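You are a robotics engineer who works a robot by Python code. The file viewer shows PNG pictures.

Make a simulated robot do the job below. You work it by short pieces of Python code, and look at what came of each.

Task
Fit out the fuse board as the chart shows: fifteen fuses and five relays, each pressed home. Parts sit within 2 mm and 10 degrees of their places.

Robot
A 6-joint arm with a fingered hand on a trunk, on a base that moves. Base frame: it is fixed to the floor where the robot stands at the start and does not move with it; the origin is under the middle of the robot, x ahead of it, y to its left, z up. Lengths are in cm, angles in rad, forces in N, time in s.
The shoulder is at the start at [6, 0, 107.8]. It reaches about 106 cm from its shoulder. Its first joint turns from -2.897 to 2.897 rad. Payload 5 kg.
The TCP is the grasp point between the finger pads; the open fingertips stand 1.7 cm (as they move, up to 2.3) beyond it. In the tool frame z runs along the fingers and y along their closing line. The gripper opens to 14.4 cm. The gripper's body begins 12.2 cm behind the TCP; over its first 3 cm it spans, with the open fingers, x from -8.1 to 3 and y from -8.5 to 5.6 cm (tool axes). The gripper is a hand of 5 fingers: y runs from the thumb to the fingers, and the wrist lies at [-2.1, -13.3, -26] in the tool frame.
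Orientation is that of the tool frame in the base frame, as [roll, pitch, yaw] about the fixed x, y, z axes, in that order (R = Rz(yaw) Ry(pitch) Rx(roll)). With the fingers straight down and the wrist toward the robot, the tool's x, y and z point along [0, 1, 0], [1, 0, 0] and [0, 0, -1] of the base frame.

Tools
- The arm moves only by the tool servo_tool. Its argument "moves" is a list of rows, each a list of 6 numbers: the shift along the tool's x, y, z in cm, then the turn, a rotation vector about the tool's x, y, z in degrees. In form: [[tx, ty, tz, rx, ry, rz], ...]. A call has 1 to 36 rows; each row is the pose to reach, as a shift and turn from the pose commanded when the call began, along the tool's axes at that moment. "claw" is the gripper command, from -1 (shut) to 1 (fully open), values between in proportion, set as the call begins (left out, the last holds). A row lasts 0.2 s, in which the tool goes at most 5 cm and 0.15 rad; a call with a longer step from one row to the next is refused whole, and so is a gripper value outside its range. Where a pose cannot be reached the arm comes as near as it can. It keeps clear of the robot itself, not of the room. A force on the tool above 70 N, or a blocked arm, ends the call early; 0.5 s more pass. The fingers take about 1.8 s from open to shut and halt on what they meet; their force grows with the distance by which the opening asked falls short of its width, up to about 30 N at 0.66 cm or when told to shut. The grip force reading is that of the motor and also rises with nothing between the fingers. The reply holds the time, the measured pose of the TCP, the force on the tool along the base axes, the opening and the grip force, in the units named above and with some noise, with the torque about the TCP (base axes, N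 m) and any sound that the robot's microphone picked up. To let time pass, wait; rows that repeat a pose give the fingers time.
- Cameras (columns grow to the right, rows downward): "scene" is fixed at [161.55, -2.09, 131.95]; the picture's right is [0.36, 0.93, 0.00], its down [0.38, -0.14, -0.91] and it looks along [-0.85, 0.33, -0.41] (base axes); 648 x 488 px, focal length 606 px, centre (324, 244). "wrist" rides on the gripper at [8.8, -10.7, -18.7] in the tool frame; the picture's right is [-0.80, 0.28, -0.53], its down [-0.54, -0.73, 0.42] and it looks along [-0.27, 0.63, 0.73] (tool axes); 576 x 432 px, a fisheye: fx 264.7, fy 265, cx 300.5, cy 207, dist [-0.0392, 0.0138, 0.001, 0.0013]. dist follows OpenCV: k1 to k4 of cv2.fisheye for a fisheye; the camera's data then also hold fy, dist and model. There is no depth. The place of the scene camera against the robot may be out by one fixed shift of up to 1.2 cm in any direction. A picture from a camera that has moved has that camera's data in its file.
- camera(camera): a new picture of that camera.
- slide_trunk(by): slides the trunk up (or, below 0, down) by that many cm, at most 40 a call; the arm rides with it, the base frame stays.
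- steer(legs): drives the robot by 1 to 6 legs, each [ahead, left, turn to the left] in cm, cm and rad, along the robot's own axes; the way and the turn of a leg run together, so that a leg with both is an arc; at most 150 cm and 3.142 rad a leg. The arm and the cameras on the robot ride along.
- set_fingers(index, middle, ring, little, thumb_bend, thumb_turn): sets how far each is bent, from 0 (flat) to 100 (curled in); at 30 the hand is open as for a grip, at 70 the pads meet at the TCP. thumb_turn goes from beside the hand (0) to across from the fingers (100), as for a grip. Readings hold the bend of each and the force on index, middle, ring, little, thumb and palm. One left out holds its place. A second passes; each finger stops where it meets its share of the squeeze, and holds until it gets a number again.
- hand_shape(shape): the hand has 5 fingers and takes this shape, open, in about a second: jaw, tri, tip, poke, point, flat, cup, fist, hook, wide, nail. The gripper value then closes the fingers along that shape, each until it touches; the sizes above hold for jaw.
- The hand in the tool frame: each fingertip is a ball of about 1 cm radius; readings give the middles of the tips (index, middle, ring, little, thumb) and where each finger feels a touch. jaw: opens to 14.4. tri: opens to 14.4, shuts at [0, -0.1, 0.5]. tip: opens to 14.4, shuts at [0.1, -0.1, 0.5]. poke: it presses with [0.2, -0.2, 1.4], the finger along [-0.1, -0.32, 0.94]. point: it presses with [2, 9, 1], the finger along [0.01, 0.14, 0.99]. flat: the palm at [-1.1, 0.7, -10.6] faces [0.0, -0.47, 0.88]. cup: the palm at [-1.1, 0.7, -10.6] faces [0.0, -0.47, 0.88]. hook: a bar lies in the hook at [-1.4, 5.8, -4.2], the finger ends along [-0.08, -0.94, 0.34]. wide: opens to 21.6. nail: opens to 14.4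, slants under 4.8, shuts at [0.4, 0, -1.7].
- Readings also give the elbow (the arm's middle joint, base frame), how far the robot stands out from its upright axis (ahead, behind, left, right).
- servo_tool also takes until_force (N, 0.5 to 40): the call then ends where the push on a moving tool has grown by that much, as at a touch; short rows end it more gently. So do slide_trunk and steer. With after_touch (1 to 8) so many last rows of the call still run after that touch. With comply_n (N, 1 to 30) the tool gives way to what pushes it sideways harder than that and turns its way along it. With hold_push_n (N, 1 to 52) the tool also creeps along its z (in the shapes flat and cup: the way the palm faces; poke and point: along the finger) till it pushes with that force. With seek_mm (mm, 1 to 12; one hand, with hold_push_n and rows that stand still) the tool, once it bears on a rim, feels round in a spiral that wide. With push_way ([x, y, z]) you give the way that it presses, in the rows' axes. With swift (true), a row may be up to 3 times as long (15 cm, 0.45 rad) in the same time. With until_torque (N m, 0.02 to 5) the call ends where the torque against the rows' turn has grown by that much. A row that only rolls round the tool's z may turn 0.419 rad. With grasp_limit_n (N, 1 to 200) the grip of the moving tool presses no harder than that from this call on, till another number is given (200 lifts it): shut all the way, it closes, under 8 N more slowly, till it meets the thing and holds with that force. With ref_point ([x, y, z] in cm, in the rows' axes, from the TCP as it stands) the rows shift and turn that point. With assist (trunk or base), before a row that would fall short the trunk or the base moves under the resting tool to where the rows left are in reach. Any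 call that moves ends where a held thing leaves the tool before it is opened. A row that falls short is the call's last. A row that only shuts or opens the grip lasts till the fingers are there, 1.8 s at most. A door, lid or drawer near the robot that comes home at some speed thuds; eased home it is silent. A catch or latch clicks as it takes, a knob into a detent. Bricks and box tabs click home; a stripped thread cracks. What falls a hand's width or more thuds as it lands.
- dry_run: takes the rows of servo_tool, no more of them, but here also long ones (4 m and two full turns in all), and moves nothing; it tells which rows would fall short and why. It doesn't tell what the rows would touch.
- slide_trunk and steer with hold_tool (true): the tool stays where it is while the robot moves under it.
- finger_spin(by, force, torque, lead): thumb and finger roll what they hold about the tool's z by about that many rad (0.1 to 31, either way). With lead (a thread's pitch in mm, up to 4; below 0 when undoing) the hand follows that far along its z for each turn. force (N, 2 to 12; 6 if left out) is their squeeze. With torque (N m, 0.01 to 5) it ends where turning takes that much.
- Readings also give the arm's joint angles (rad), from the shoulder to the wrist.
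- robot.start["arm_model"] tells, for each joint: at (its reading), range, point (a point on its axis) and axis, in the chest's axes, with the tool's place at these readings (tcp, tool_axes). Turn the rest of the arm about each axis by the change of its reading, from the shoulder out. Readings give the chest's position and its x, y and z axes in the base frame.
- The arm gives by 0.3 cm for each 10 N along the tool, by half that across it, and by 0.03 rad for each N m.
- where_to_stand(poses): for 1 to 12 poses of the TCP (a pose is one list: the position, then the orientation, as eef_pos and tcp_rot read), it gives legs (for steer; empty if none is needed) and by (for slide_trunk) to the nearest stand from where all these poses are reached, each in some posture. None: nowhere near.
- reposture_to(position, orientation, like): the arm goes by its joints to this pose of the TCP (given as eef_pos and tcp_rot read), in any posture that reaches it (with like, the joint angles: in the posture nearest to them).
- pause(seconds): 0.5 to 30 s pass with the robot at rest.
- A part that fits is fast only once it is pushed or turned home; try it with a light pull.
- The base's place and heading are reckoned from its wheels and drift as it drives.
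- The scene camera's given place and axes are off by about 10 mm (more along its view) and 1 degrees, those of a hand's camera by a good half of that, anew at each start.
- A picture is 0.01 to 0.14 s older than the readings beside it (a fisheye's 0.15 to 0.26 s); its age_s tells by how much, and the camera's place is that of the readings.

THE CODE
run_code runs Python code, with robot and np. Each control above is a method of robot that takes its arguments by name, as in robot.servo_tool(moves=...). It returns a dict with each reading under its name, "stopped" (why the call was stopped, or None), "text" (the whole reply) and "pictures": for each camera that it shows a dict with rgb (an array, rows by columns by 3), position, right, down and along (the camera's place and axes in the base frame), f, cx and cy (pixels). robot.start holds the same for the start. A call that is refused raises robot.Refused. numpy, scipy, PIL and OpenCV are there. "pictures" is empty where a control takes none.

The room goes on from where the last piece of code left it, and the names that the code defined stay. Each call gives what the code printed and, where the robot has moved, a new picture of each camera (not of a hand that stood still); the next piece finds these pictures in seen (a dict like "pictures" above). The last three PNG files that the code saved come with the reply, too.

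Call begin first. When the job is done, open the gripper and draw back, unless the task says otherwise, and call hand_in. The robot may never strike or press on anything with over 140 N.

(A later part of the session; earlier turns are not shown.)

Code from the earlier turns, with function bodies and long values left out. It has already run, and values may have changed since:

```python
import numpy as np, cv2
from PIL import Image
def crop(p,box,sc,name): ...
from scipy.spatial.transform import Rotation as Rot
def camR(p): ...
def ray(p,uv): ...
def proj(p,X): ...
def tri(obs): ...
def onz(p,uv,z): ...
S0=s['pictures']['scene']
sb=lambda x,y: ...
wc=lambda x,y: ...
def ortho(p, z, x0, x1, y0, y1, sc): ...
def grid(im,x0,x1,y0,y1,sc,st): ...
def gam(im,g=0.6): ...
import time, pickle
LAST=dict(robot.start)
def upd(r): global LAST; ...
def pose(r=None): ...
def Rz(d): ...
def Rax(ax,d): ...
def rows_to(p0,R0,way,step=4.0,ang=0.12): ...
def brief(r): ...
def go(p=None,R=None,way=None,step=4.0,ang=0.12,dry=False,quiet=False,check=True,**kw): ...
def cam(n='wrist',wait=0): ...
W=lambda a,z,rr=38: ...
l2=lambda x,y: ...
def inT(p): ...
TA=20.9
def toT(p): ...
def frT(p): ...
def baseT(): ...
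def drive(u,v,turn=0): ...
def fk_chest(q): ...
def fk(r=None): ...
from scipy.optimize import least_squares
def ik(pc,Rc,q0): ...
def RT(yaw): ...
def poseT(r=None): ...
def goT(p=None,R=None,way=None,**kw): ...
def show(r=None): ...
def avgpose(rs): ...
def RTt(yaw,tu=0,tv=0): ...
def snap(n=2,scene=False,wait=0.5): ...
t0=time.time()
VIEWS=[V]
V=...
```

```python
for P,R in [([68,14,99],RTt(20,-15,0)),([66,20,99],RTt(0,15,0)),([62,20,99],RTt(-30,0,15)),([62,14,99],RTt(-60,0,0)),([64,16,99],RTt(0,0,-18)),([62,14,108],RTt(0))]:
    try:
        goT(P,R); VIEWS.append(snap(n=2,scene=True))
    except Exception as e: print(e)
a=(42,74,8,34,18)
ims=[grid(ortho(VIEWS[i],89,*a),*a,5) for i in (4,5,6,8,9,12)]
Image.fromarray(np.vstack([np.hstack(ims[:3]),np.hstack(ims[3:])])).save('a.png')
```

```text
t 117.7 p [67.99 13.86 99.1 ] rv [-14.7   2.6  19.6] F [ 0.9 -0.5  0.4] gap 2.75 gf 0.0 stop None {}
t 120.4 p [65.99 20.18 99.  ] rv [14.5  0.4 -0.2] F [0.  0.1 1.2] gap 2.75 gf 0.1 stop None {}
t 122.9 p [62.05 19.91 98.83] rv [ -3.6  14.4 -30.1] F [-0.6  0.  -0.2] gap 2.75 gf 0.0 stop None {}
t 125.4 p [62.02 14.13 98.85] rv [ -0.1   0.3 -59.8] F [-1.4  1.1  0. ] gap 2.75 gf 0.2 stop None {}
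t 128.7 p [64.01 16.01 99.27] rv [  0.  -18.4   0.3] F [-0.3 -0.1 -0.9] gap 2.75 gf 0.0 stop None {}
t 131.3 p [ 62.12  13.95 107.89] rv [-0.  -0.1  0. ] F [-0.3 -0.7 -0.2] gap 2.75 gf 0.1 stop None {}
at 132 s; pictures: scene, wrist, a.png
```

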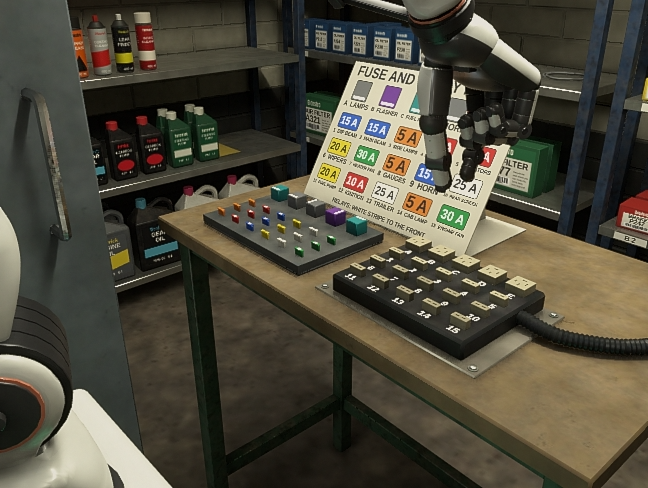

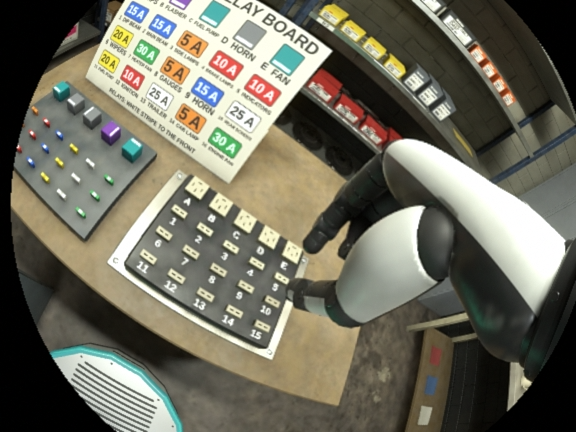

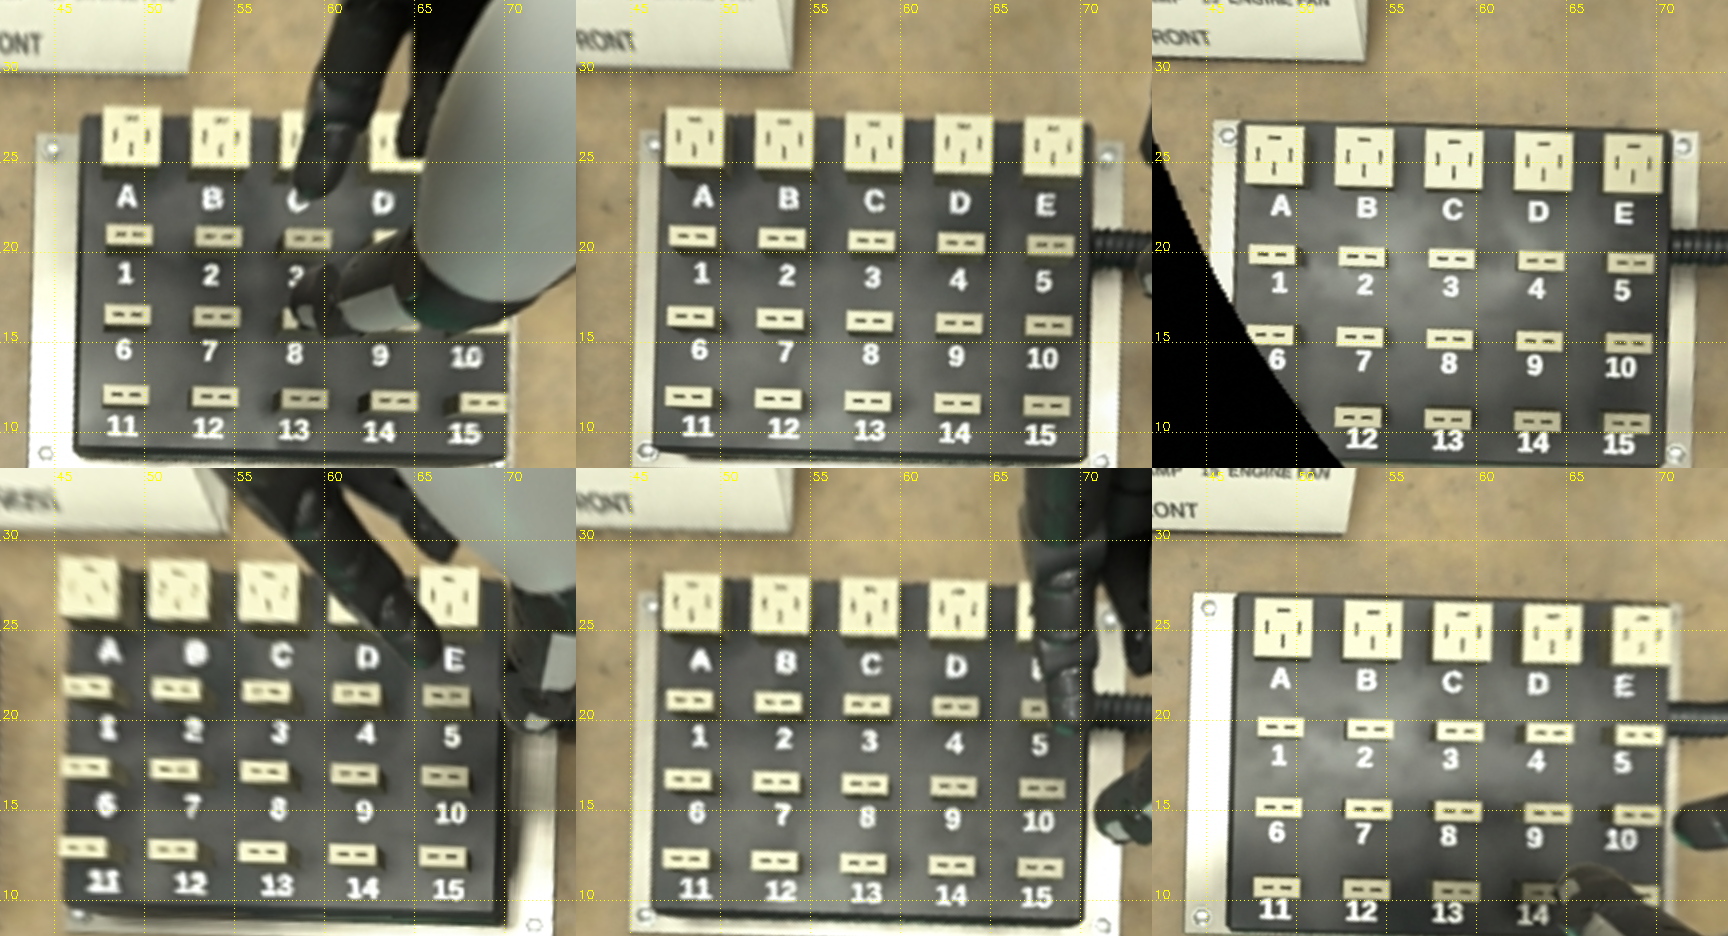

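```python
from scipy import ndimage as ndi
NAMES=list('ABCDE')+[str(i) for i in range(1,16)]
SOCK={}
for i,n in enumerate(NAMES):
    c=i%5; r_=i//5; v=[26.2,20.8,16.3,11.8][r_]
    SOCK[n]=np.array([48.7+5*c+(v-26)*0.025,v-0.12*c,89.3])
HE=np.zeros(6)
def cor(V,he=None):
    he=HE if he is None else he
    R=camR(V); q=dict(V); q['position']=V['position']+R@he[:3]; R2=R@Rot.from_rotvec(he[3:]).as_matrix()
    q['right'],q['down'],q['along']=R2.T; return q
def det_sock(q,n,X,win=2.0):
    sc=20; big=n in 'ABCDE'; w,h=(3.2,3.2) if big else (2.5,1.0)
    a=(X[0]-w/2-win,X[0]+w/2+win,X[1]-h/2-win,X[1]+h/2+win,sc)
    uv=proj(q,X)[0]
    if not(15<uv[0]<q['rgb'].shape[1]-15 and 15<uv[1]<q['rgb'].shape[0]-15): return None
    im=ortho(q,X[2],*a).astype(float); g=im.mean(2); yel=(im[...,0]-im[...,2])/(g+1)
    m=ndi.binary_fill_holes((g>105)&(ndi.gaussian_filter(yel,2)>0.08)); lab,k=ndi.label(m); best=None
    for j in range(1,k+1):
        mm=lab==j; A=mm.sum()/sc**2
        if not 0.6*w*h<A<1.6*w*h: continue
        hi=np.percentile(g[mm],75); th=(hi+60)/2
        m2=ndi.binary_fill_holes(ndi.binary_closing((g>th)&ndi.binary_dilation(mm,iterations=3),iterations=3)); ys,xs=np.nonzero(m2)
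        if len(xs)<10: continue
        W_=xs.std()*12**.5/sc;H_=ys.std()*12**.5/sc
        if abs(W_-w)>0.22 or abs(H_-h)>0.2: continue
        c=np.array([a[0]+xs.mean()/sc,a[3]-ys.mean()/sc,X[2]]); d=np.linalg.norm(c-X)
        if d<win and(best is None or d<best[0]): best=(d,c,W_,H_)
    return None if best is None else (proj(q,best[1])[0],best[2],best[3])
def collect(win):
    O=[]
    for i,V in enumerate(VIEWS):
        q=cor(V)
        for n in NAMES:
            d=det_sock(q,n,SOCK[n],win)
            if d is not None and np.linalg.norm(q['position']-SOCK[n])<45: O.append((i,n,d[0],d[1],d[2]))
    return O
def BA(O,usecam=True):
    def f(x):
        P=x[6:].reshape(-1,3); out=[]
        for i,V in enumerate(VIEWS):
            o=[t for t in O if t[0]==i]
            if o: out.append((proj(cor(V,x[:6]),P[[NAMES.index(t[1]) for t in o]])-np.array([t[2] for t in o])).ravel())
        return np.concatenate(out)
    s=least_squares(f,np.r_[HE,np.concatenate([SOCK[n] for n in NAMES])],loss='soft_l1',f_scale=0.3)
    return s
for it,win in enumerate((1.8,0.8,0.6)):
    O=collect(win); s_=BA(O); HE=s_.x[:6].copy()
    for n,X in zip(NAMES,s_.x[6:].reshape(-1,3)): SOCK[n]=X.copy()
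    print(len(O),'rms',s_.fun.std(),'HE',HE[:3],np.degrees(HE[3:]))
res=s_.fun.reshape(-1,2); vi=np.array([t[0] for t in O])
for i in range(len(VIEWS)):
    if (vi==i).any(): print(i,(vi==i).sum(),res[vi==i].mean(0),res[vi==i].std(0))
for n in NAMES: print(n,SOCK[n],np.mean([t[3:] for t in O if t[1]==n],0))
```

```text
127 rms 0.5083065129997368 HE [-0.663 -0.105 -0.413] [-0.059  0.024 -0.002]
150 rms 0.5441512633249684 HE [-0.702 -0.251 -0.446] [-0.104 -0.012  0.045]
154 rms 0.5534675026619421 HE [-0.674 -0.252 -0.44 ] [-0.112 -0.037  0.038]
1 2 [0.185 0.392] [0.075 0.154]
2 10 [-0.732 -0.512] [0.132 0.077]
3 6 [ 0.133 -0.719] [0.125 0.404]
4 9 [ 1.091 -0.124] [0.305 0.129]
5 16 [ 0.12  -0.657] [0.177 0.135]
6 13 [-0.385 -0.493] [0.262 0.425]
7 10 [0.559 0.645] [0.242 0.128]
8 13 [-0.536 -0.083] [0.181 0.138]
9 15 [-0.268 -0.005] [0.144 0.078]
10 17 [-0.701  0.406] [0.277 0.221]
11 7 [0.545 0.173] [0.238 0.192]
12 9 [-0.05   0.995] [0.225 0.396]
13 14 [0.492 0.226] [0.317 0.116]
14 13 [ 0.679 -0.031] [0.181 0.105]
A [48.449 25.187 90.551] [3.118 3.151]
B [53.241 25.003 90.758] [3.154 3.201]
C [57.922 24.903 90.681] [3.063 3.057]
D [62.6   24.778 90.715] [3.057 3.054]
numpy/_core/fromnumeric.py:3860: RuntimeWarning: Mean of empty slice.
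  return _methods._mean(a, axis=axis, dtype=dtype,
numpy/_core/_methods.py:144: RuntimeWarning: invalid value encountered in scalar divide
  ret = ret.dtype.type(ret / rcount)
E [ 10542.502 -19036.706  14454.551] nan
1 [48.302 19.914 90.502] [2.459 1.062]
2 [52.985 19.781 90.55 ] [2.461 1.081]
3 [57.732 19.648 90.605] [2.463 1.08 ]
4 [62.438 19.513 90.661] [2.459 1.088]
5 [67.129 19.378 90.714] [2.462 1.083]
6 [48.262 15.665 90.659] [2.441 1.049]
7 [52.941 15.545 90.668] [2.437 1.072]
8 [57.631 15.431 90.67 ] [2.44 1.07]
9 [62.325 15.302 90.681] [2.434 1.061]
10 [67.017 15.167 90.734] [2.395 1.048]
11 [48.154 11.492 90.692] [2.457 1.057]
12 [52.825 11.333 90.681] [2.449 1.042]
13 [57.497 11.214 90.659] [2.452 1.064]
14 [62.204 11.091 90.648] [2.446 1.066]
15 [66.917 10.965 90.762] [2.427 1.064]
at 132 s; pictures: none, as the robot has not moved
```

```python
def gridpts(g):
    x,y,z,yaw,pu,pv,dr,dzr,dur=g; out={}
    for i,n in enumerate(NAMES):
        c=i%5-2; r_=i//5
        loc=np.array([c*pu+dur,pv+dr,dzr]) if r_==0 else np.array([c*pu,(2-r_)*pv,0])
        out[n]=np.array([x,y,z])+Rz(yaw)@loc
    return out
G=np.array([57.63,15.43,90.67,-1.5,4.69,4.21,5.27,0,0]); SOCK=gridpts(G)
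O=collect(0.6)
# nominal mount in the tool frame
MP=np.mean([V['tR'].T@(V['position']-V['tp']) for V in VIEWS],0); MR=Rot.from_matrix([V['tR'].T@camR(V) for V in VIEWS]).mean().as_matrix(); print(MP)
Cc=Rz(-TA)@np.array(LAST['chest axes']).T; cc=toT(LAST['chest position'])
def src(V,k):
    if k=='cam': return V['position'],camR(V)
    if k=='eef': return V['tp']+V['tR']@MP,V['tR']@MR
    if k=='fk':
        p,R,_=fk_chest(V['q']); p=Cc@p+cc; R=Cc@R; return p+R@MP,R@MR
    if k=='mix':
        a,b=src(V,'cam'),src(V,'eef'); return (a[0]+b[0])/2,Rot.from_matrix([a[1],b[1]]).mean().as_matrix()
def withpose(V,p,R):
    q=dict(V); q['position']=p; q['right'],q['down'],q['along']=R.T; return q
for k in('cam','eef','fk','mix'):
    VV=[withpose(V,*src(V,k)) for V in VIEWS]
    def f(x):
        S=gridpts(x[6:]); out=[]
        for i,V in enumerate(VV):
            o=[t for t in O if t[0]==i]
            if o: out.append((proj(cor(V,x[:6]),[S[t[1]] for t in o])-np.array([t[2] for t in o])).ravel())
        return np.concatenate(out)
    s_=least_squares(f,np.r_[HE,G],loss='soft_l1',f_scale=0.5)
    print(k,len(O),s_.fun.std(),s_.x[:3],np.degrees(s_.x[3:6]),s_.x[6:])
for V in VIEWS:
    a,b=src(V,'cam'),src(V,'eef'); c=src(V,'fk')
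    print(a[0]-b[0],np.degrees(Rot.from_matrix(a[1]@b[1].T).as_rotvec()),'  fk',a[0]-c[0],np.degrees(Rot.from_matrix(a[1]@c[1].T).as_rotvec()))
```

```text
[  8.732 -10.646 -18.558]
cam 155 0.5749985760226565 [-0.642 -0.231 -0.425] [-0.111 -0.087  0.076] [57.642 15.421 90.649 -1.51   4.698  4.204  5.256  0.046  0.024]
eef 155 0.3706711354730307 [-0.652 -0.134 -0.681] [0.161 0.16  0.148] [57.606 15.359 90.938 -1.521  4.693  4.211  5.194  0.078  0.027]
fk 155 0.32238041234028636 [-0.744 -0.238 -0.414] [-0.164  0.15  -0.077] [57.782 15.424 90.758 -1.484  4.673  4.193  5.209  0.015 -0.03 ]
mix 155 0.3780695513775845 [-0.629 -0.188 -0.547] [0.013 0.021 0.116] [57.628 15.393 90.797 -1.519  4.696  4.207  5.219  0.062  0.029]
[0.042 0.013 0.114] [ 0.137  0.002 -0.084]   fk [-0.155 -0.06  -0.072] [ 0.038 -0.076  0.044]
[-0.012  0.007  0.135] [ 0.059  0.049 -0.055]   fk [-0.231 -0.016 -0.011] [ 0.032 -0.021 -0.075]
[-0.027  0.024  0.049] [-0.118 -0.109 -0.066]   fk [-0.11  -0.036 -0.004] [-0.082 -0.137 -0.061]
[-0.028 -0.162  0.082] [-0.002  0.022 -0.076]   fk [-0.122 -0.176  0.044] [0.07  0.006 0.041]
[-0.067 -0.065 -0.163] [-0.035  0.084  0.009]   fk [-0.224 -0.049 -0.136] [-0.148 -0.008  0.205]
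[ 0.152 -0.052  0.041] [-0.087 -0.007 -0.051]   fk [-0.051 -0.074 -0.059] [-0.088  0.067 -0.055]
[ 0.015 -0.08  -0.018] [ 0.05  -0.007  0.136]   fk [ 0.038 -0.026 -0.122] [-0.12   0.104  0.011]
[-0.012  0.028 -0.057] [ 0.038 -0.041  0.025]   fk [-0.156 -0.048 -0.033] [0.023 0.065 0.105]
[0.09  0.039 0.008] [ 0.054  0.05  -0.11 ]   fk [ 0.046  0.088 -0.005] [-0.006  0.043 -0.06 ]
[ 0.055  0.2   -0.15 ] [-0.067 -0.03  -0.02 ]   fk [-0.07   0.042 -0.051] [-0.059 -0.082  0.059]
[ 0.031  0.001 -0.014] [-0.125  0.02  -0.038]   fk [-0.027  0.032  0.043] [ 0.049  0.056 -0.076]
[-0.03   0.009  0.119] [0.051 0.036 0.061]   fk [-0.109 -0.011  0.03 ] [ 0.048 -0.061 -0.025]
[-0.     0.106  0.027] [-0.001 -0.102  0.165]   fk [-0.089  0.07   0.008] [-0.022 -0.081  0.023]
[-0.034  0.007 -0.204] [ 0.046 -0.014  0.058]   fk [-0.179 -0.043 -0.135] [-0.037 -0.006  0.072]
[-0.035  0.053 -0.036] [-0.063  0.027  0.065]   fk [-0.145 -0.018 -0.093] [-0.109 -0.075  0.034]
at 132 s; pictures: none, as the robot has not moved
```

```python
# fused pose of the nominal camera
FKB=np.mean([ (src(V,'mix')[0]-src(V,'fk')[0]) for V in VIEWS],0); print(FKB)
def fused(V):
    a,b,c=src(V,'cam'),src(V,'eef'),src(V,'fk')
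    return 0.25*a[0]+0.4*b[0]+0.35*(c[0]+FKB), Rot.from_matrix([a[1],b[1],c[1]]).mean(weights=[0.25,0.4,0.35]).as_matrix()
goT([40,12,104],0)
for P,R in [([38,17,96],RTt(0)),([30,22,97],RTt(-25)),([22,17,96],RTt(0)),([24,12,96],RTt(25)),([36,8,96],RTt(45)),([44,12,97],RTt(60)),([34,20,98],RTt(-50))]:
    try:
        goT(P,R); VIEWS.append(snap(n=2,scene=True))
    except Exception as e: print(e)
goT([40,12,104],0)
a=(6,40,8,30,17)
ims=[grid(ortho(cor(withpose(VIEWS[i],*fused(VIEWS[i]))),89,*a),*a,5) for i in (15,16,17,18,19,21)]
Image.fromarray(np.vstack([np.hstack(ims[:3]),np.hstack(ims[3:])])).save('a.png')
SC=dict(inT(S0)); SC['rgb']=np.mean([VIEWS[i]['scene'] for i in (5,6,7,9,10,14)],0).astype(np.uint8)
crop(SC,(195,175,395,285),8,'b.png')
```

```text
[-0.11  -0.026 -0.038]
t 134.1 p [ 39.98  12.23 104.13] rv [-0.1  0.1 -0. ] F [ 0.2 -0.3  0.2] gap 2.75 gf 0.0 stop None {}
t 135.2 p [37.82 17.01 95.98] rv [-0.1  0.1 -0. ] F [-0.1  0.5 -0.1] gap 2.75 gf 0.0 stop None {}
t 137.4 p [30.19 21.97 97.06] rv [  0.1   0.2 -25.5] F [ 0.2 -1.1  1.2] gap 2.75 gf 0.0 stop None {}
t 140.2 p [22.21 17.06 96.02] rv [-0.1 -0.1  0. ] F [ 0.3 -0.4  0. ] gap 2.75 gf 0.1 stop None {}
t 142.4 p [23.94 11.98 96.18] rv [ 0.3 -0.3 25.3] F [ 0.  -0.8  0.5] gap 2.75 gf 0.0 stop None {}
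t 144.8 p [36.    8.05 96.01] rv [ 0.3 -0.3 45.3] F [-0.  -0.3  0.5] gap 2.75 gf 0.0 stop None {}
t 147.4 p [44.02 12.09 96.83] rv [-0.2  0.2 59.9] F [1.1 0.1 0.2] gap 2.75 gf 0.1 stop None {}
t 152.8 p [34.06 19.99 97.99] rv [  0.3  -0.1 -50. ] F [ 0.1 -0.  -0.6] gap 2.75 gf 0.1 stop None {}
t 155.8 p [ 39.95  11.95 104.04] rv [-0.   0.1 -0. ] F [ 0.6  0.7 -0.2] gap 2.75 gf 0.1 stop None {}
at 156 s; pictures: scene, wrist, a.png, b.png
```

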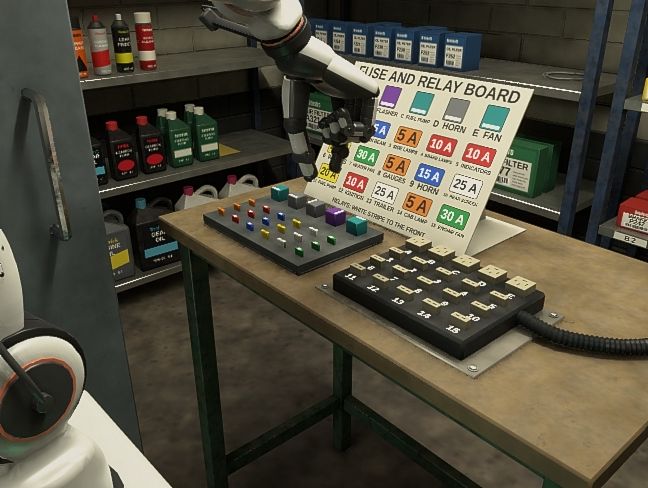

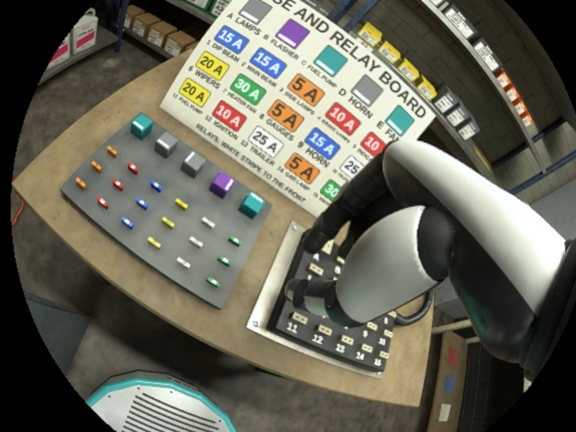

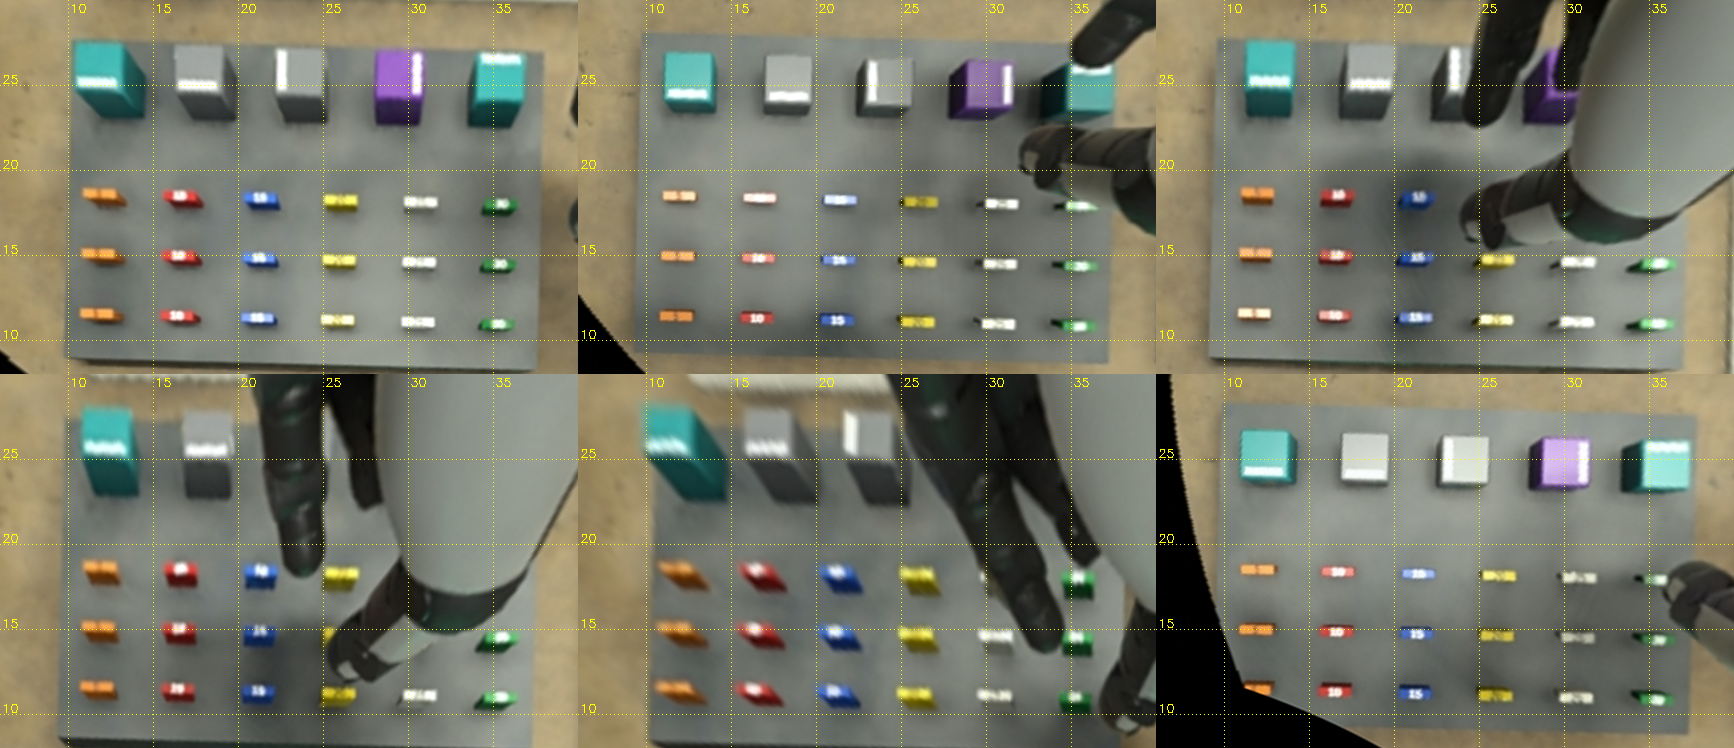

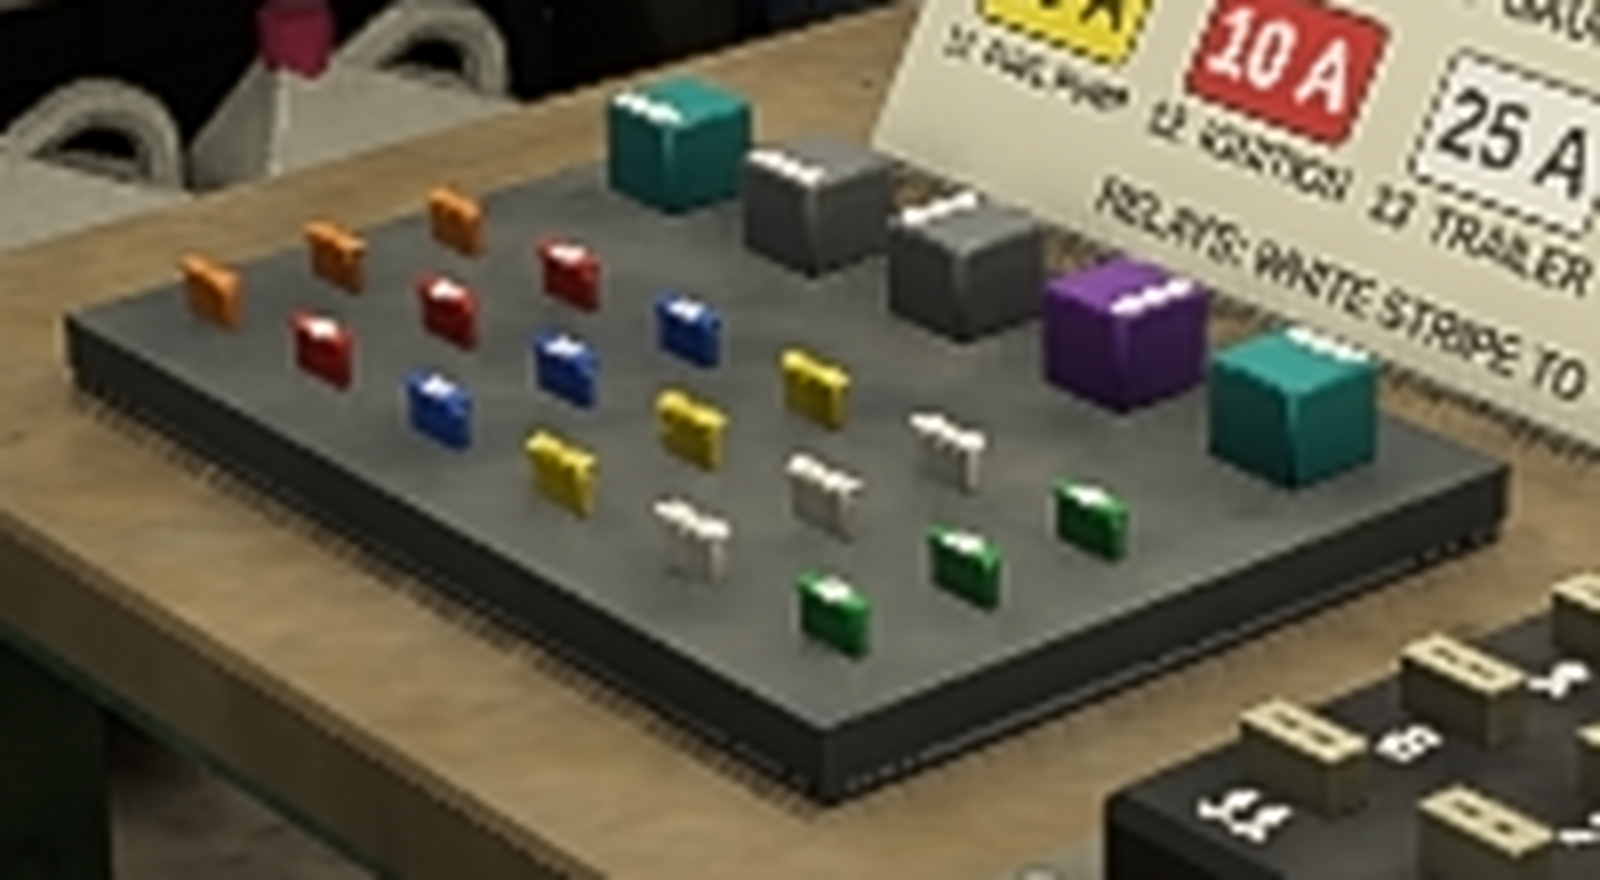

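```python
def boxfaces(c,R,d):
    # c: centre of the top face; d: length, width, height
    L,W_,H=d[0]/2,d[1]/2,d[2]; F=[]
    def add(n,pts): F.append((R@np.array(n,float),np.array(pts,float)@R.T+c))
    add([0,0,1],[[-L,-W_,0],[L,-W_,0],[L,W_,0],[-L,W_,0]])
    add([0,-1,0],[[-L,-W_,0],[L,-W_,0],[L,-W_,-H],[-L,-W_,-H]]); add([0,1,0],[[-L,W_,0],[L,W_,0],[L,W_,-H],[-L,W_,-H]])
    add([-1,0,0],[[-L,-W_,0],[-L,W_,0],[-L,W_,-H],[-L,-W_,-H]]); add([1,0,0],[[L,-W_,0],[L,W_,0],[L,W_,-H],[L,-W_,-H]])
    return F
def toprect(c,R,x,y,l,w): return (R[:,2],np.array([[x-l/2,y-w/2,0],[x+l/2,y-w/2,0],[x+l/2,y+w/2,0],[x-l/2,y+w/2,0]])@R.T+c)
SS=3
def cover(uv,X,Y):
    area=np.sum(uv[:,0]*np.roll(uv[:,1],-1)-uv[:,1]*np.roll(uv[:,0],-1)); sg=np.sign(area); cs=[]
    for i in range(4):
        a=uv[i];b=uv[(i+1)%4];e=b-a;n=np.hypot(*e)+1e-9
        cs.append(np.clip(sg*(e[0]*(Y-a[1])-e[1]*(X-a[0]))/n*SS+0.5,0,1))
    return np.clip(cs[0]+cs[2]-1,0,1)*np.clip(cs[1]+cs[3]-1,0,1)
def vis(q,F): return [k for k,(n,P) in enumerate(F) if n@(q['position']-P.mean(0))/np.linalg.norm(q['position']-P.mean(0))>0.03]
def layers(q,F,ks,roi,off=(0,0),sig=0.7):
    x0,y0,x1,y1=roi
    X,Y=np.meshgrid((x0-0.5+(np.arange((x1-x0)*SS)+0.5)/SS).astype(np.float32),(y0-0.5+(np.arange((y1-y0)*SS)+0.5)/SS).astype(np.float32))
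    out=[]
    for k in ks:
        m=cover(proj(q,F[k][1])+off,X,Y).astype(np.float32)
        m=cv2.GaussianBlur(m,(0,0),sig*SS).reshape(y1-y0,SS,x1-x0,SS).mean((1,3)); out.append(m)
    return out
def mkroi(q,F,m=3):
    uv=proj(q,np.vstack([f[1] for f in F])); lo=np.floor(uv.min(0)-m-1).astype(int); hi=np.ceil(uv.max(0)+m+2).astype(int)
    H,W_=q['rgb'].shape[:2]
    if lo[0]<0 or lo[1]<0 or hi[0]>W_ or hi[1]>H: return None,None
    mk=np.zeros((hi[1]-lo[1],hi[0]-lo[0]),np.uint8); cv2.fillConvexPoly(mk,cv2.convexHull(np.round(uv-lo).astype(np.int32)),1)
    mk=cv2.dilate(mk,cv2.getStructuringElement(cv2.MORPH_ELLIPSE,(2*m+1,2*m+1)))>0
    return (lo[0],lo[1],hi[0],hi[1]),mk
def resid(q,F,ks,roi,mk,off=(0,0),sig=0.7,full=False):
    Ls=layers(q,F,ks,roi,off,sig); I=q['rgb'][roi[1]:roi[3],roi[0]:roi[2]].astype(float)
    A=np.stack([np.ones(mk.sum())]+[l[mk] for l in Ls],1); c=np.linalg.solve(A.T@A+1e-3*np.eye(A.shape[1]),A.T@I[mk])
    if full: return I,np.stack([np.ones(mk.shape)]+Ls,2)@c
    return (A@c-I[mk]).ravel()
HAND=np.zeros((432,576),np.uint8)
cv2.fillPoly(HAND,[np.array([(301,245),(308,226),(343,178),(385,146),(395,136),(576,136),(576,432),(520,367),(440,295),(360,330),(335,324),(300,312),(283,295),(288,276),(333,276),(336,255),(340,236),(322,254),(310,257)],np.int32)],1)
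yy,xx=np.mgrid[:432,:576]; HAND[np.hypot(xx-300.5,yy-207)>283]=1
def fit2d(q,F,hand=None,m=3,sig=0.7,search=0):
    roi,mk=mkroi(q,F,m)
    if roi is None: return None
    if hand is not None and (hand[roi[1]:roi[3],roi[0]:roi[2]][mk]).mean()>0.02: return None
    ks=vis(q,F)
    if not ks: return None
    x0=np.zeros(2)
    if search:
        c=[(np.sum(resid(q,F,ks,roi,mk,(a,b),sig)**2),a,b) for a in range(-search,search+1,2) for b in range(-search,search+1,2)]; x0=np.array(min(c)[1:],float)
    s=least_squares(lambda x:resid(q,F,ks,roi,mk,x-10,sig),x0+10,diff_step=0.01,xtol=1e-3,max_nfev=12)
    I=q['rgb'][roi[1]:roi[3],roi[0]:roi[2]][mk].astype(float)
    return s.x-10, s.fun.std()/np.sqrt(I.var(0).mean())
YB=-1.5; YT=-1.5
DF=[1.9,0.5,1.2]; DR=[2.6,2.6,2.4]; DS=[2.4,1.0,1.0]; DQ=[3.0,3.0,1.0]
COL=['or','re','bl','ye','wh','gr']; PT={}
for c,cn in enumerate(COL):
    for r_ in range(3): PT[cn+str(r_)]=np.array([23.45,14.72,89.0])+Rz(YT)@np.array([(c-2.5)*4.68,(r_-1)*3.47,0])
RYAW={'R0':0,'R1':0,'R2':-90,'R3':90,'R4':180}
for i in range(5): PT['R%d'%i]=np.array([23.45,14.72,90.3])+Rz(YT)@np.array([(i-2)*5.62,10.3,0])
PT.update({n:SOCK[n].copy() for n in NAMES})
SL=[0.465,0.62,0.16]
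def model(n,X=None,d=None,dy=0):
    X=PT[n] if X is None else X
    if n in NAMES[:5]: return boxfaces(X,Rz(YB+dy),d if d is not None else DQ)
    if n in NAMES:
        R=Rz(YB+dy); return boxfaces(X,R,d if d is not None else DS)+[toprect(X,R,s*SL[0],0,SL[1],SL[2]) for s in(-1,1)]
    if n[0]=='R':
        R=Rz(YT+RYAW[n]+dy); return boxfaces(X,R,d if d is not None else DR)+[toprect(X,R,0,-0.9,2.1,0.45)]
    R=Rz(YT+dy); return boxfaces(X,R,d if d is not None else DF)+[toprect(X,R,0,0,0.3 if n[:2]=='or' else 0.65,0.4)]
def overlay(q,Fs,box,sc):
    im=cv2.resize(q['rgb'][box[1]:box[3],box[0]:box[2]],None,fx=sc,fy=sc,interpolation=cv2.INTER_CUBIC)
    for F in Fs:
        for k in vis(q,F):
            uv=(proj(q,F[k][1])-box[:2]+0.5)*sc-0.5; cv2.polylines(im,[np.round(uv*16).astype(np.int32)],True,(255,0,255),1,cv2.LINE_AA,4)
    return im
for V in VIEWS: V['fp'],V['fR']=fused(V); V['dp']=np.zeros(6)
def vcam(V,he=None,dp=None):
    dp=V['dp'] if dp is None else dp
    R=Rot.from_rotvec(dp[3:]).as_matrix(); tcp=V['tp']
    return cor(withpose(V,tcp+R@(V['fp']-tcp)+dp[:3],R@V['fR']),he)
HE=np.r_[-0.68,-0.2,-0.52,np.radians([0,0.08,0.05])]
Image.fromarray(overlay(vcam(VIEWS[15]),[model(n) for n in PT],(0,100,300,380),4)).save('a.png')
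# scene camera by hand-picked points
pts={'A':(800,248),'E':(1158,390),'11':(587,336),'15':(947,511),'R0':(314,62),'R4':(583,176),'or0':(110,135),'gr0':(381,273),'B':(880,277),'13':(752,415)}
def scam(x):
    R=Rot.from_rotvec(x[3:6]).as_matrix()@camR(inT(S0)); return withpose(SC,inT(S0)['position']+x[:3],R)
s_=least_squares(lambda x:(proj(scam(x),[PT[n] for n in pts])-np.array([sb(*v) for v in pts.values()])+0.36).ravel(),np.zeros(6)); XS=s_.x; print(XS,s_.fun.std())
Image.fromarray(overlay(scam(XS),[model(n) for n in PT],(195,175,555,365),4)).save('b.png')
```

```text
[-1.165  0.94  -0.57  -0.01  -0.013 -0.014] 0.47855761716729966
at 156 s; pictures: a.png, b.png
```

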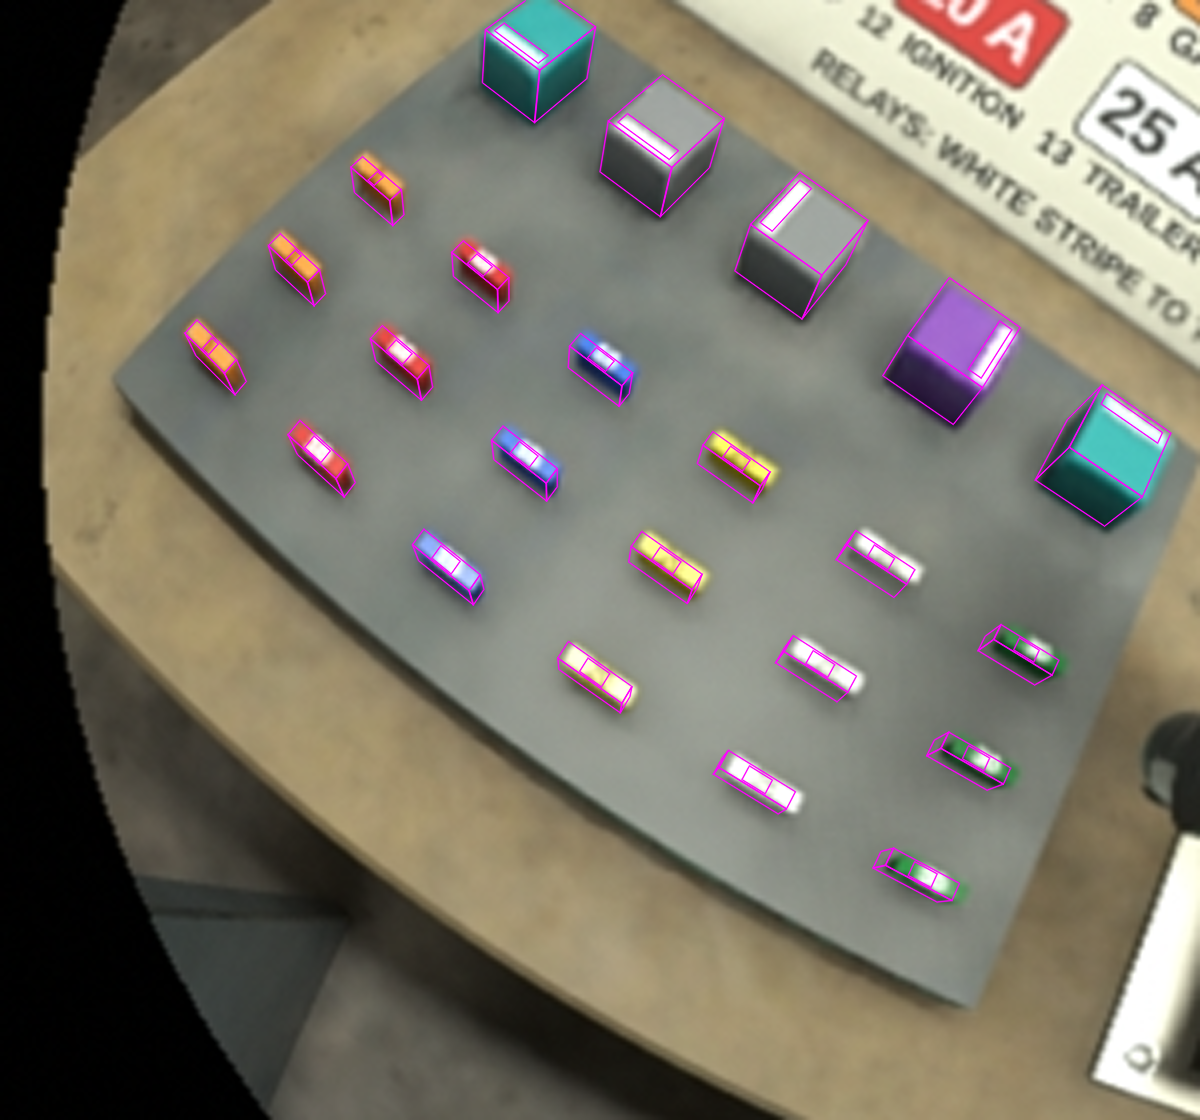

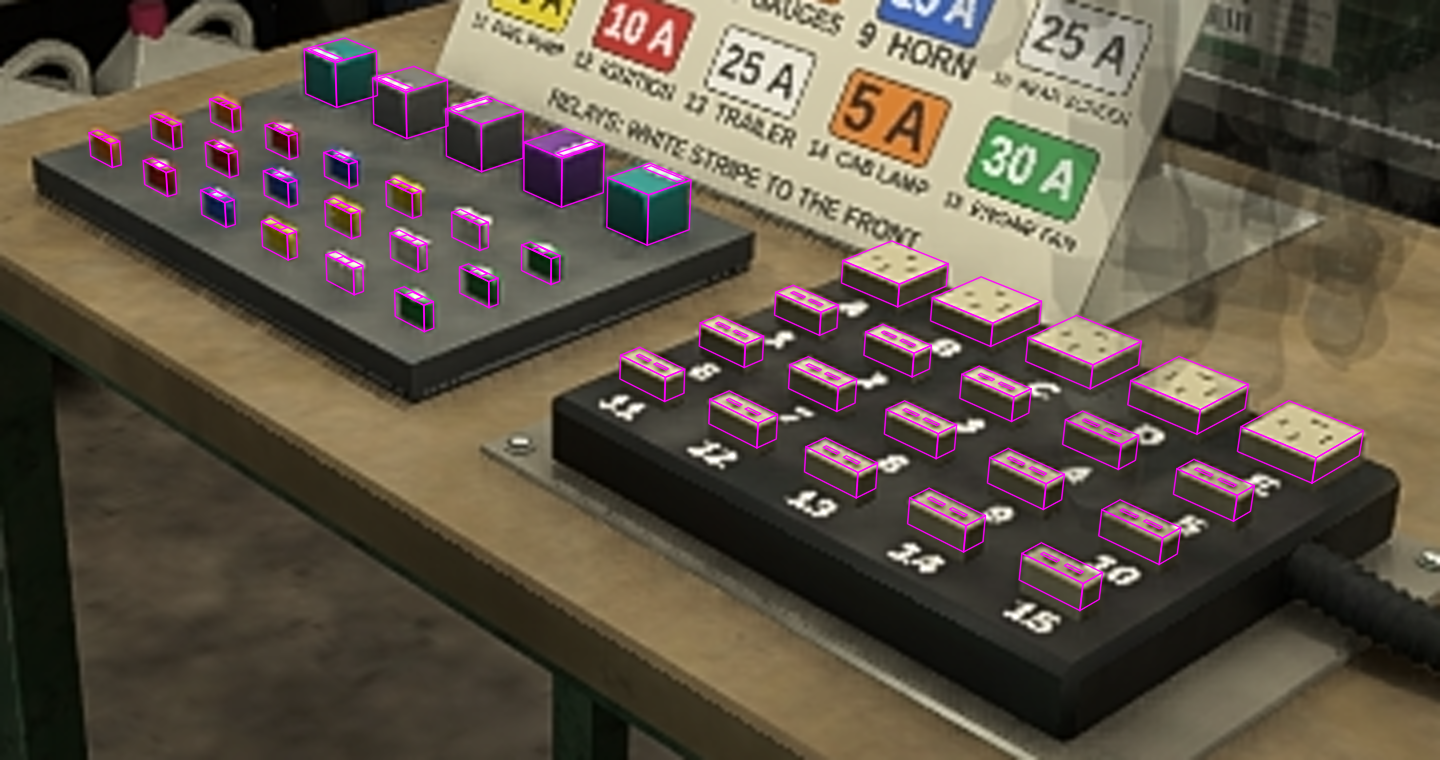

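```python
def observe(q,names,hand=HAND,maxd=45,thr=0.45,**kw):
    O=[]
    for n in names:
        if np.linalg.norm(q['position']-PT[n])>maxd: continue
        r=fit2d(q,model(n),hand,**kw)
        if r is not None and r[1]<thr and np.linalg.norm(r[0])<5: O.append((n,proj(q,PT[n])[0]+r[0],r[1]))
    return O
from scipy.sparse import lil_matrix
def fullBA(OBS,OS):
    names=list(PT); nv=len(VIEWS)
    def f(x):
        he=x[:6]; xs=x[6:12]; dps=x[12:12+6*nv].reshape(-1,6); P=x[12+6*nv:].reshape(-1,3); out=[]
        for V,o,dp in zip(VIEWS,OBS,dps):
            if o: out.append(((proj(vcam(V,he,dp),P[[names.index(t[0]) for t in o]])-np.array([t[1] for t in o]))/np.array([wt(t[0]) for t in o])[:,None]).ravel())
        out.append(((proj(scam(xs),P[[names.index(t[0]) for t in OS]])-np.array([t[1] for t in OS]))/0.2).ravel())
        out.append((dps/np.r_[[0.03]*3,[0.0006]*3]).ravel()); out.append((P-np.array([PT[n] for n in names])).ravel()/1.0)
        return np.concatenate(out)
    x0=np.r_[HE,XS,np.concatenate([V['dp'] for V in VIEWS]),np.concatenate([PT[n] for n in names])]
    s=least_squares(f,x0,loss='soft_l1',f_scale=1.5,x_scale='jac',max_nfev=25)
    return s,names
wt=lambda n:0.3 if n in NAMES[:5] or n[:2]=='wh' else 0.15
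t0=time.time()
SC['rgb']=VIEWS[14]['scene']
for it in range(2):
    OBS=[observe(vcam(V),list(PT)) for V in VIEWS]; OS=observe(scam(XS),list(PT),None,200,m=2,sig=0.5)
    print([len(o) for o in OBS],len(OS),time.time()-t0)
    s_,names=fullBA(OBS,OS); x=s_.x; nv=len(VIEWS); HE=x[:6].copy();XS=x[6:12].copy()
    for V,dp in zip(VIEWS,x[12:12+6*nv].reshape(-1,6)): V['dp']=dp.copy()
    for n,X in zip(names,x[12+6*nv:].reshape(-1,3)): PT[n]=X.copy()
    print('rms',s_.fun.std(),'HE',HE[:3],np.degrees(HE[3:]),XS,time.time()-t0)
for n in PT:
    e=[proj(vcam(V),PT[n])[0]-t[1] for V,o in zip(VIEWS,OBS) for t in o if t[0]==n]
    print(n,PT[n],Rz(1.5)@(PT[n]-PT['8']),len(e),np.std(e).round(2))
print(np.std([V['dp'] for V in VIEWS],0))
```

```text
[21, 19, 31, 23, 26, 23, 14, 13, 16, 21, 22, 18, 14, 21, 22, 30, 22, 18, 19, 21, 24, 19] 19 34.32169699668884
rms 0.7693214550942405 HE [-0.645 -0.213 -0.524] [-0.065  0.05   0.038] [-1.148  1.517 -0.258 -0.015 -0.012 -0.011] 58.417609453201294
[20, 19, 31, 23, 26, 22, 14, 12, 15, 21, 22, 18, 14, 20, 23, 30, 22, 18, 18, 19, 25, 19] 20 80.83119320869446
rms 0.44015762855942187 HE [-0.638 -0.215 -0.546] [-0.051  0.057  0.038] [-1.116  1.5   -0.277 -0.015 -0.012 -0.011] 93.87134528160095
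or0 [11.822 11.472 89.32 ] [-45.708  -5.115  -1.452] 9 0.08
or1 [11.901 14.981 89.309] [-45.721  -1.605  -1.463] 8 0.05
or2 [12.006 18.473 89.332] [-45.708   1.889  -1.44 ] 9 0.1
re0 [16.526 11.338 89.349] [-41.002  -5.125  -1.423] 11 0.07
re1 [16.62  14.841 89.351] [-41.     -1.621  -1.421] 11 0.05
re2 [16.704 18.34  89.343] [-41.007   1.879  -1.429] 11 0.07
bl0 [21.222 11.217 89.352] [-36.305  -5.124  -1.42 ] 11 0.07
bl1 [21.315 14.718 89.347] [-36.304  -1.621  -1.425] 12 0.06
bl2 [21.391 18.223 89.336] [-36.319   1.884  -1.436] 12 0.09
ye0 [25.903 11.099 89.324] [-31.623  -5.119  -1.448] 11 0.08
ye1 [25.99  14.608 89.32 ] [-31.627  -1.609  -1.452] 10 0.08
ye2 [26.085 18.109 89.323] [-31.624   1.894  -1.449] 10 0.07
wh0 [30.602 10.979 89.328] [-26.921  -5.116  -1.445] 13 0.07
wh1 [30.681 14.48  89.318] [-26.934  -1.614  -1.454] 10 0.09
wh2 [30.772 17.99  89.307] [-26.935   1.897  -1.465] 9 0.11
gr0 [35.311 10.849 89.353] [-22.211  -5.122  -1.419] 13 0.1
gr1 [35.393 14.355 89.354] [-22.221  -1.616  -1.418] 11 0.06
gr2 [35.481 17.857 89.339] [-22.224   1.887  -1.433] 12 0.08
R0 [12.73  24.932 90.545] [-45.153   8.365  -0.227] 8 0.09
R1 [18.31  24.806 90.521] [-39.572   8.385  -0.251] 10 0.1
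R2 [23.853 24.64  90.551] [-34.026   8.364  -0.221] 9 0.08
R3 [29.513 24.52  90.526] [-28.365   8.392  -0.246] 9 0.09
R4 [35.094 24.442 90.512] [-22.784   8.46   -0.26 ] 9 0.13
A [48.498 25.029 90.772] [-9.399  9.398 -0.   ] 10 0.11
B [53.194 24.913 90.769] [-4.703  9.405 -0.003] 10 0.05
C [57.889 24.807 90.74 ] [-0.006  9.422 -0.032] 10 0.1
D [62.577 24.678 90.771] [ 4.684  9.415 -0.001] 9 0.09
E [67.274 24.544 90.782] [9.383 9.405 0.009] 4 0.15
1 [48.37  19.826 90.784] [-9.391  4.194  0.012] 10 0.04
2 [53.058 19.709 90.778] [-4.702  4.199  0.006] 12 0.05
3 [57.751 19.589 90.768] [-0.007  4.202 -0.004] 11 0.05
4 [62.445 19.459 90.786] [4.689 4.195 0.014] 13 0.05
5 [67.142 19.35  90.77 ] [ 9.387  4.209 -0.002] 6 0.03
6 [48.26  15.629 90.775] [-9.391 -0.006  0.003] 13 0.05
7 [52.953 15.51  90.769] [-4.697 -0.001 -0.004] 16 0.05
8 [57.648 15.388 90.772] [0. 0. 0.] 14 0.04
9 [62.342 15.263 90.777] [ 4.695 -0.003  0.005] 12 0.05
10 [67.042 15.147 90.757] [ 9.397  0.004 -0.015] 6 0.03
11 [48.159 11.429 90.77 ] [-9.382 -4.207 -0.003] 15 0.06
12 [52.852 11.305 90.78 ] [-4.688 -4.208  0.008] 12 0.04
13 [57.545 11.186 90.779] [ 0.007 -4.204  0.006] 12 0.05
14 [62.238 11.063 90.781] [ 4.701 -4.204  0.008] 12 0.05
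15 [66.935 10.942 90.782] [ 9.4   -4.202  0.01 ] 6 0.06
[0.019 0.015 0.029 0.    0.    0.   ]
at 156 s; pictures: none, as the robot has not moved
```

```python
def dimfit(names,mod,x0,views,sig0=0.7):
    items=[]
    for i in views:
        q=vcam(VIEWS[i])
        for t in OBS[i]:
            if t[0] in names and np.linalg.norm(q['position']-PT[t[0]])<34:
                F=mod(t[0],x0); roi,mk=mkroi(q,F,3)
                if roi: items.append((q,t[0],vis(q,F),roi,mk))
    items=items[::max(1,len(items)//36)]
    def f(x): return np.concatenate([resid(q,mod(n,x[:-1]-10),ks,roi,mk,(0,0),x[-1]-10) for q,n,ks,roi,mk in items])
    s=least_squares(f,np.r_[x0,sig0]+10,diff_step=0.002,max_nfev=12); print(len(items),s.x-10,s.fun.std()); return s.x-10
allv=range(len(VIEWS))
fu=[n for n in PT if n[:2] in('or','re','bl','gr','ye')]
dimfit(fu,lambda n,x:model(n,PT[n]+[0,0,x[3]],x[:3]),np.r_[DF,0],allv)
dimfit(['R0','R3','R4','R1','R2'],lambda n,x:boxfaces(PT[n]+[0,0,x[3]],Rz(YT+RYAW[n]),x[:3])+[toprect(PT[n]+[0,0,x[3]],Rz(YT+RYAW[n]),0,x[4],x[5],x[6])],np.r_[DR,0,-0.9,2.1,0.45],allv)
dimfit(NAMES[5:],lambda n,x:boxfaces(PT[n],Rz(YB),x[:3])+[toprect(PT[n],Rz(YB),s*x[3],0,x[4],x[5]) for s in(-1,1)],np.r_[DS,SL],allv)
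acc=[]
for i in (6,10,11,12):
    q=vcam(VIEWS[i])
    for n in 'ABCD':
        X=PT[n]; acc.append(ortho(q,X[2],X[0]-2,X[0]+2-1e-6,X[1]-2+1e-6,X[1]+2,100))
acc2=[ortho(vcam(VIEWS[i]),PT[n][2],PT[n][0]-2,PT[n][0]+2-1e-6,PT[n][1]-2+1e-6,PT[n][1]+2,100) for i in (5,6,10,12,13) for n in('2','3','7','8','12','13')]
Image.fromarray(np.hstack([grid(np.mean(a_,0).astype(np.uint8),-2,2,-2,2,100,0.5) for a_ in(acc,acc2)])).resize((1600,800)).save('a.png')
def drawball(im,q,c,r,box,sc,col=(255,0,255)):
    d=c-q['position']; d/=np.linalg.norm(d); a=np.cross(d,[0.3,0.5,0.8]);a/=np.linalg.norm(a);b=np.cross(d,a); t=np.linspace(0,2*np.pi,40)
    uv=(proj(q,c+r*(np.outer(np.cos(t),a)+np.outer(np.sin(t),b)))-box[:2]+0.5)*sc-0.5; cv2.polylines(im,[np.round(uv*16).astype(np.int32)],True,col,1,cv2.LINE_AA,4)
def toolof(V):
    # fused tool pose, with the view's correction
    R=Rot.from_rotvec(V['dp'][3:]).as_matrix(); p=V['tp']+R@(V['fp']-V['tp'])+V['dp'][:3]; Rt=R@V['fR']@MR.T; return p-Rt@MP,Rt
V=VIEWS[6]; q=vcam(V); tp,tR=toolof(V); box=(260,200,360,330); q['rgb']=gam(q['rgb']); im=overlay(q,[],box,7)
tips=np.mean([v['tips'] for v in VIEWS],0); print(tips)
for k in(0,4): drawball(im,q,tp+tR@tips[k],0.95,box,7)
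V=VIEWS[7]; q=scam(XS); q['rgb']=gam(V['scene']); tp,tR=toolof(V); c=proj(q,tp)[0].astype(int); box=(c[0]-50,c[1]-90,c[0]+50,c[1]+40); im2=overlay(q,[],box,7)
for k in(0,4): drawball(im2,q,tp+tR@tips[k],0.95,box,7)
Image.fromarray(np.hstack([im,im2])).save('b.png')
```

```text
48 [ 1.857  0.52   1.173 -0.002  0.967] 10.289819433160305
20 [ 2.632  2.658  2.638  0.047 -0.923  2.195  0.404  1.091] 10.760962878456171
37 [2.412 1.018 1.468 0.468 0.576 0.145 0.622] 9.513921705569272
[[ 0.09  2.38  0.46]
 [-1.23 -0.59 -6.71]
 [-3.56 -1.03 -7.95]
 [-5.18 -1.22 -8.82]
 [ 0.01 -2.48  0.34]]
at 156 s; pictures: a.png, b.png
```

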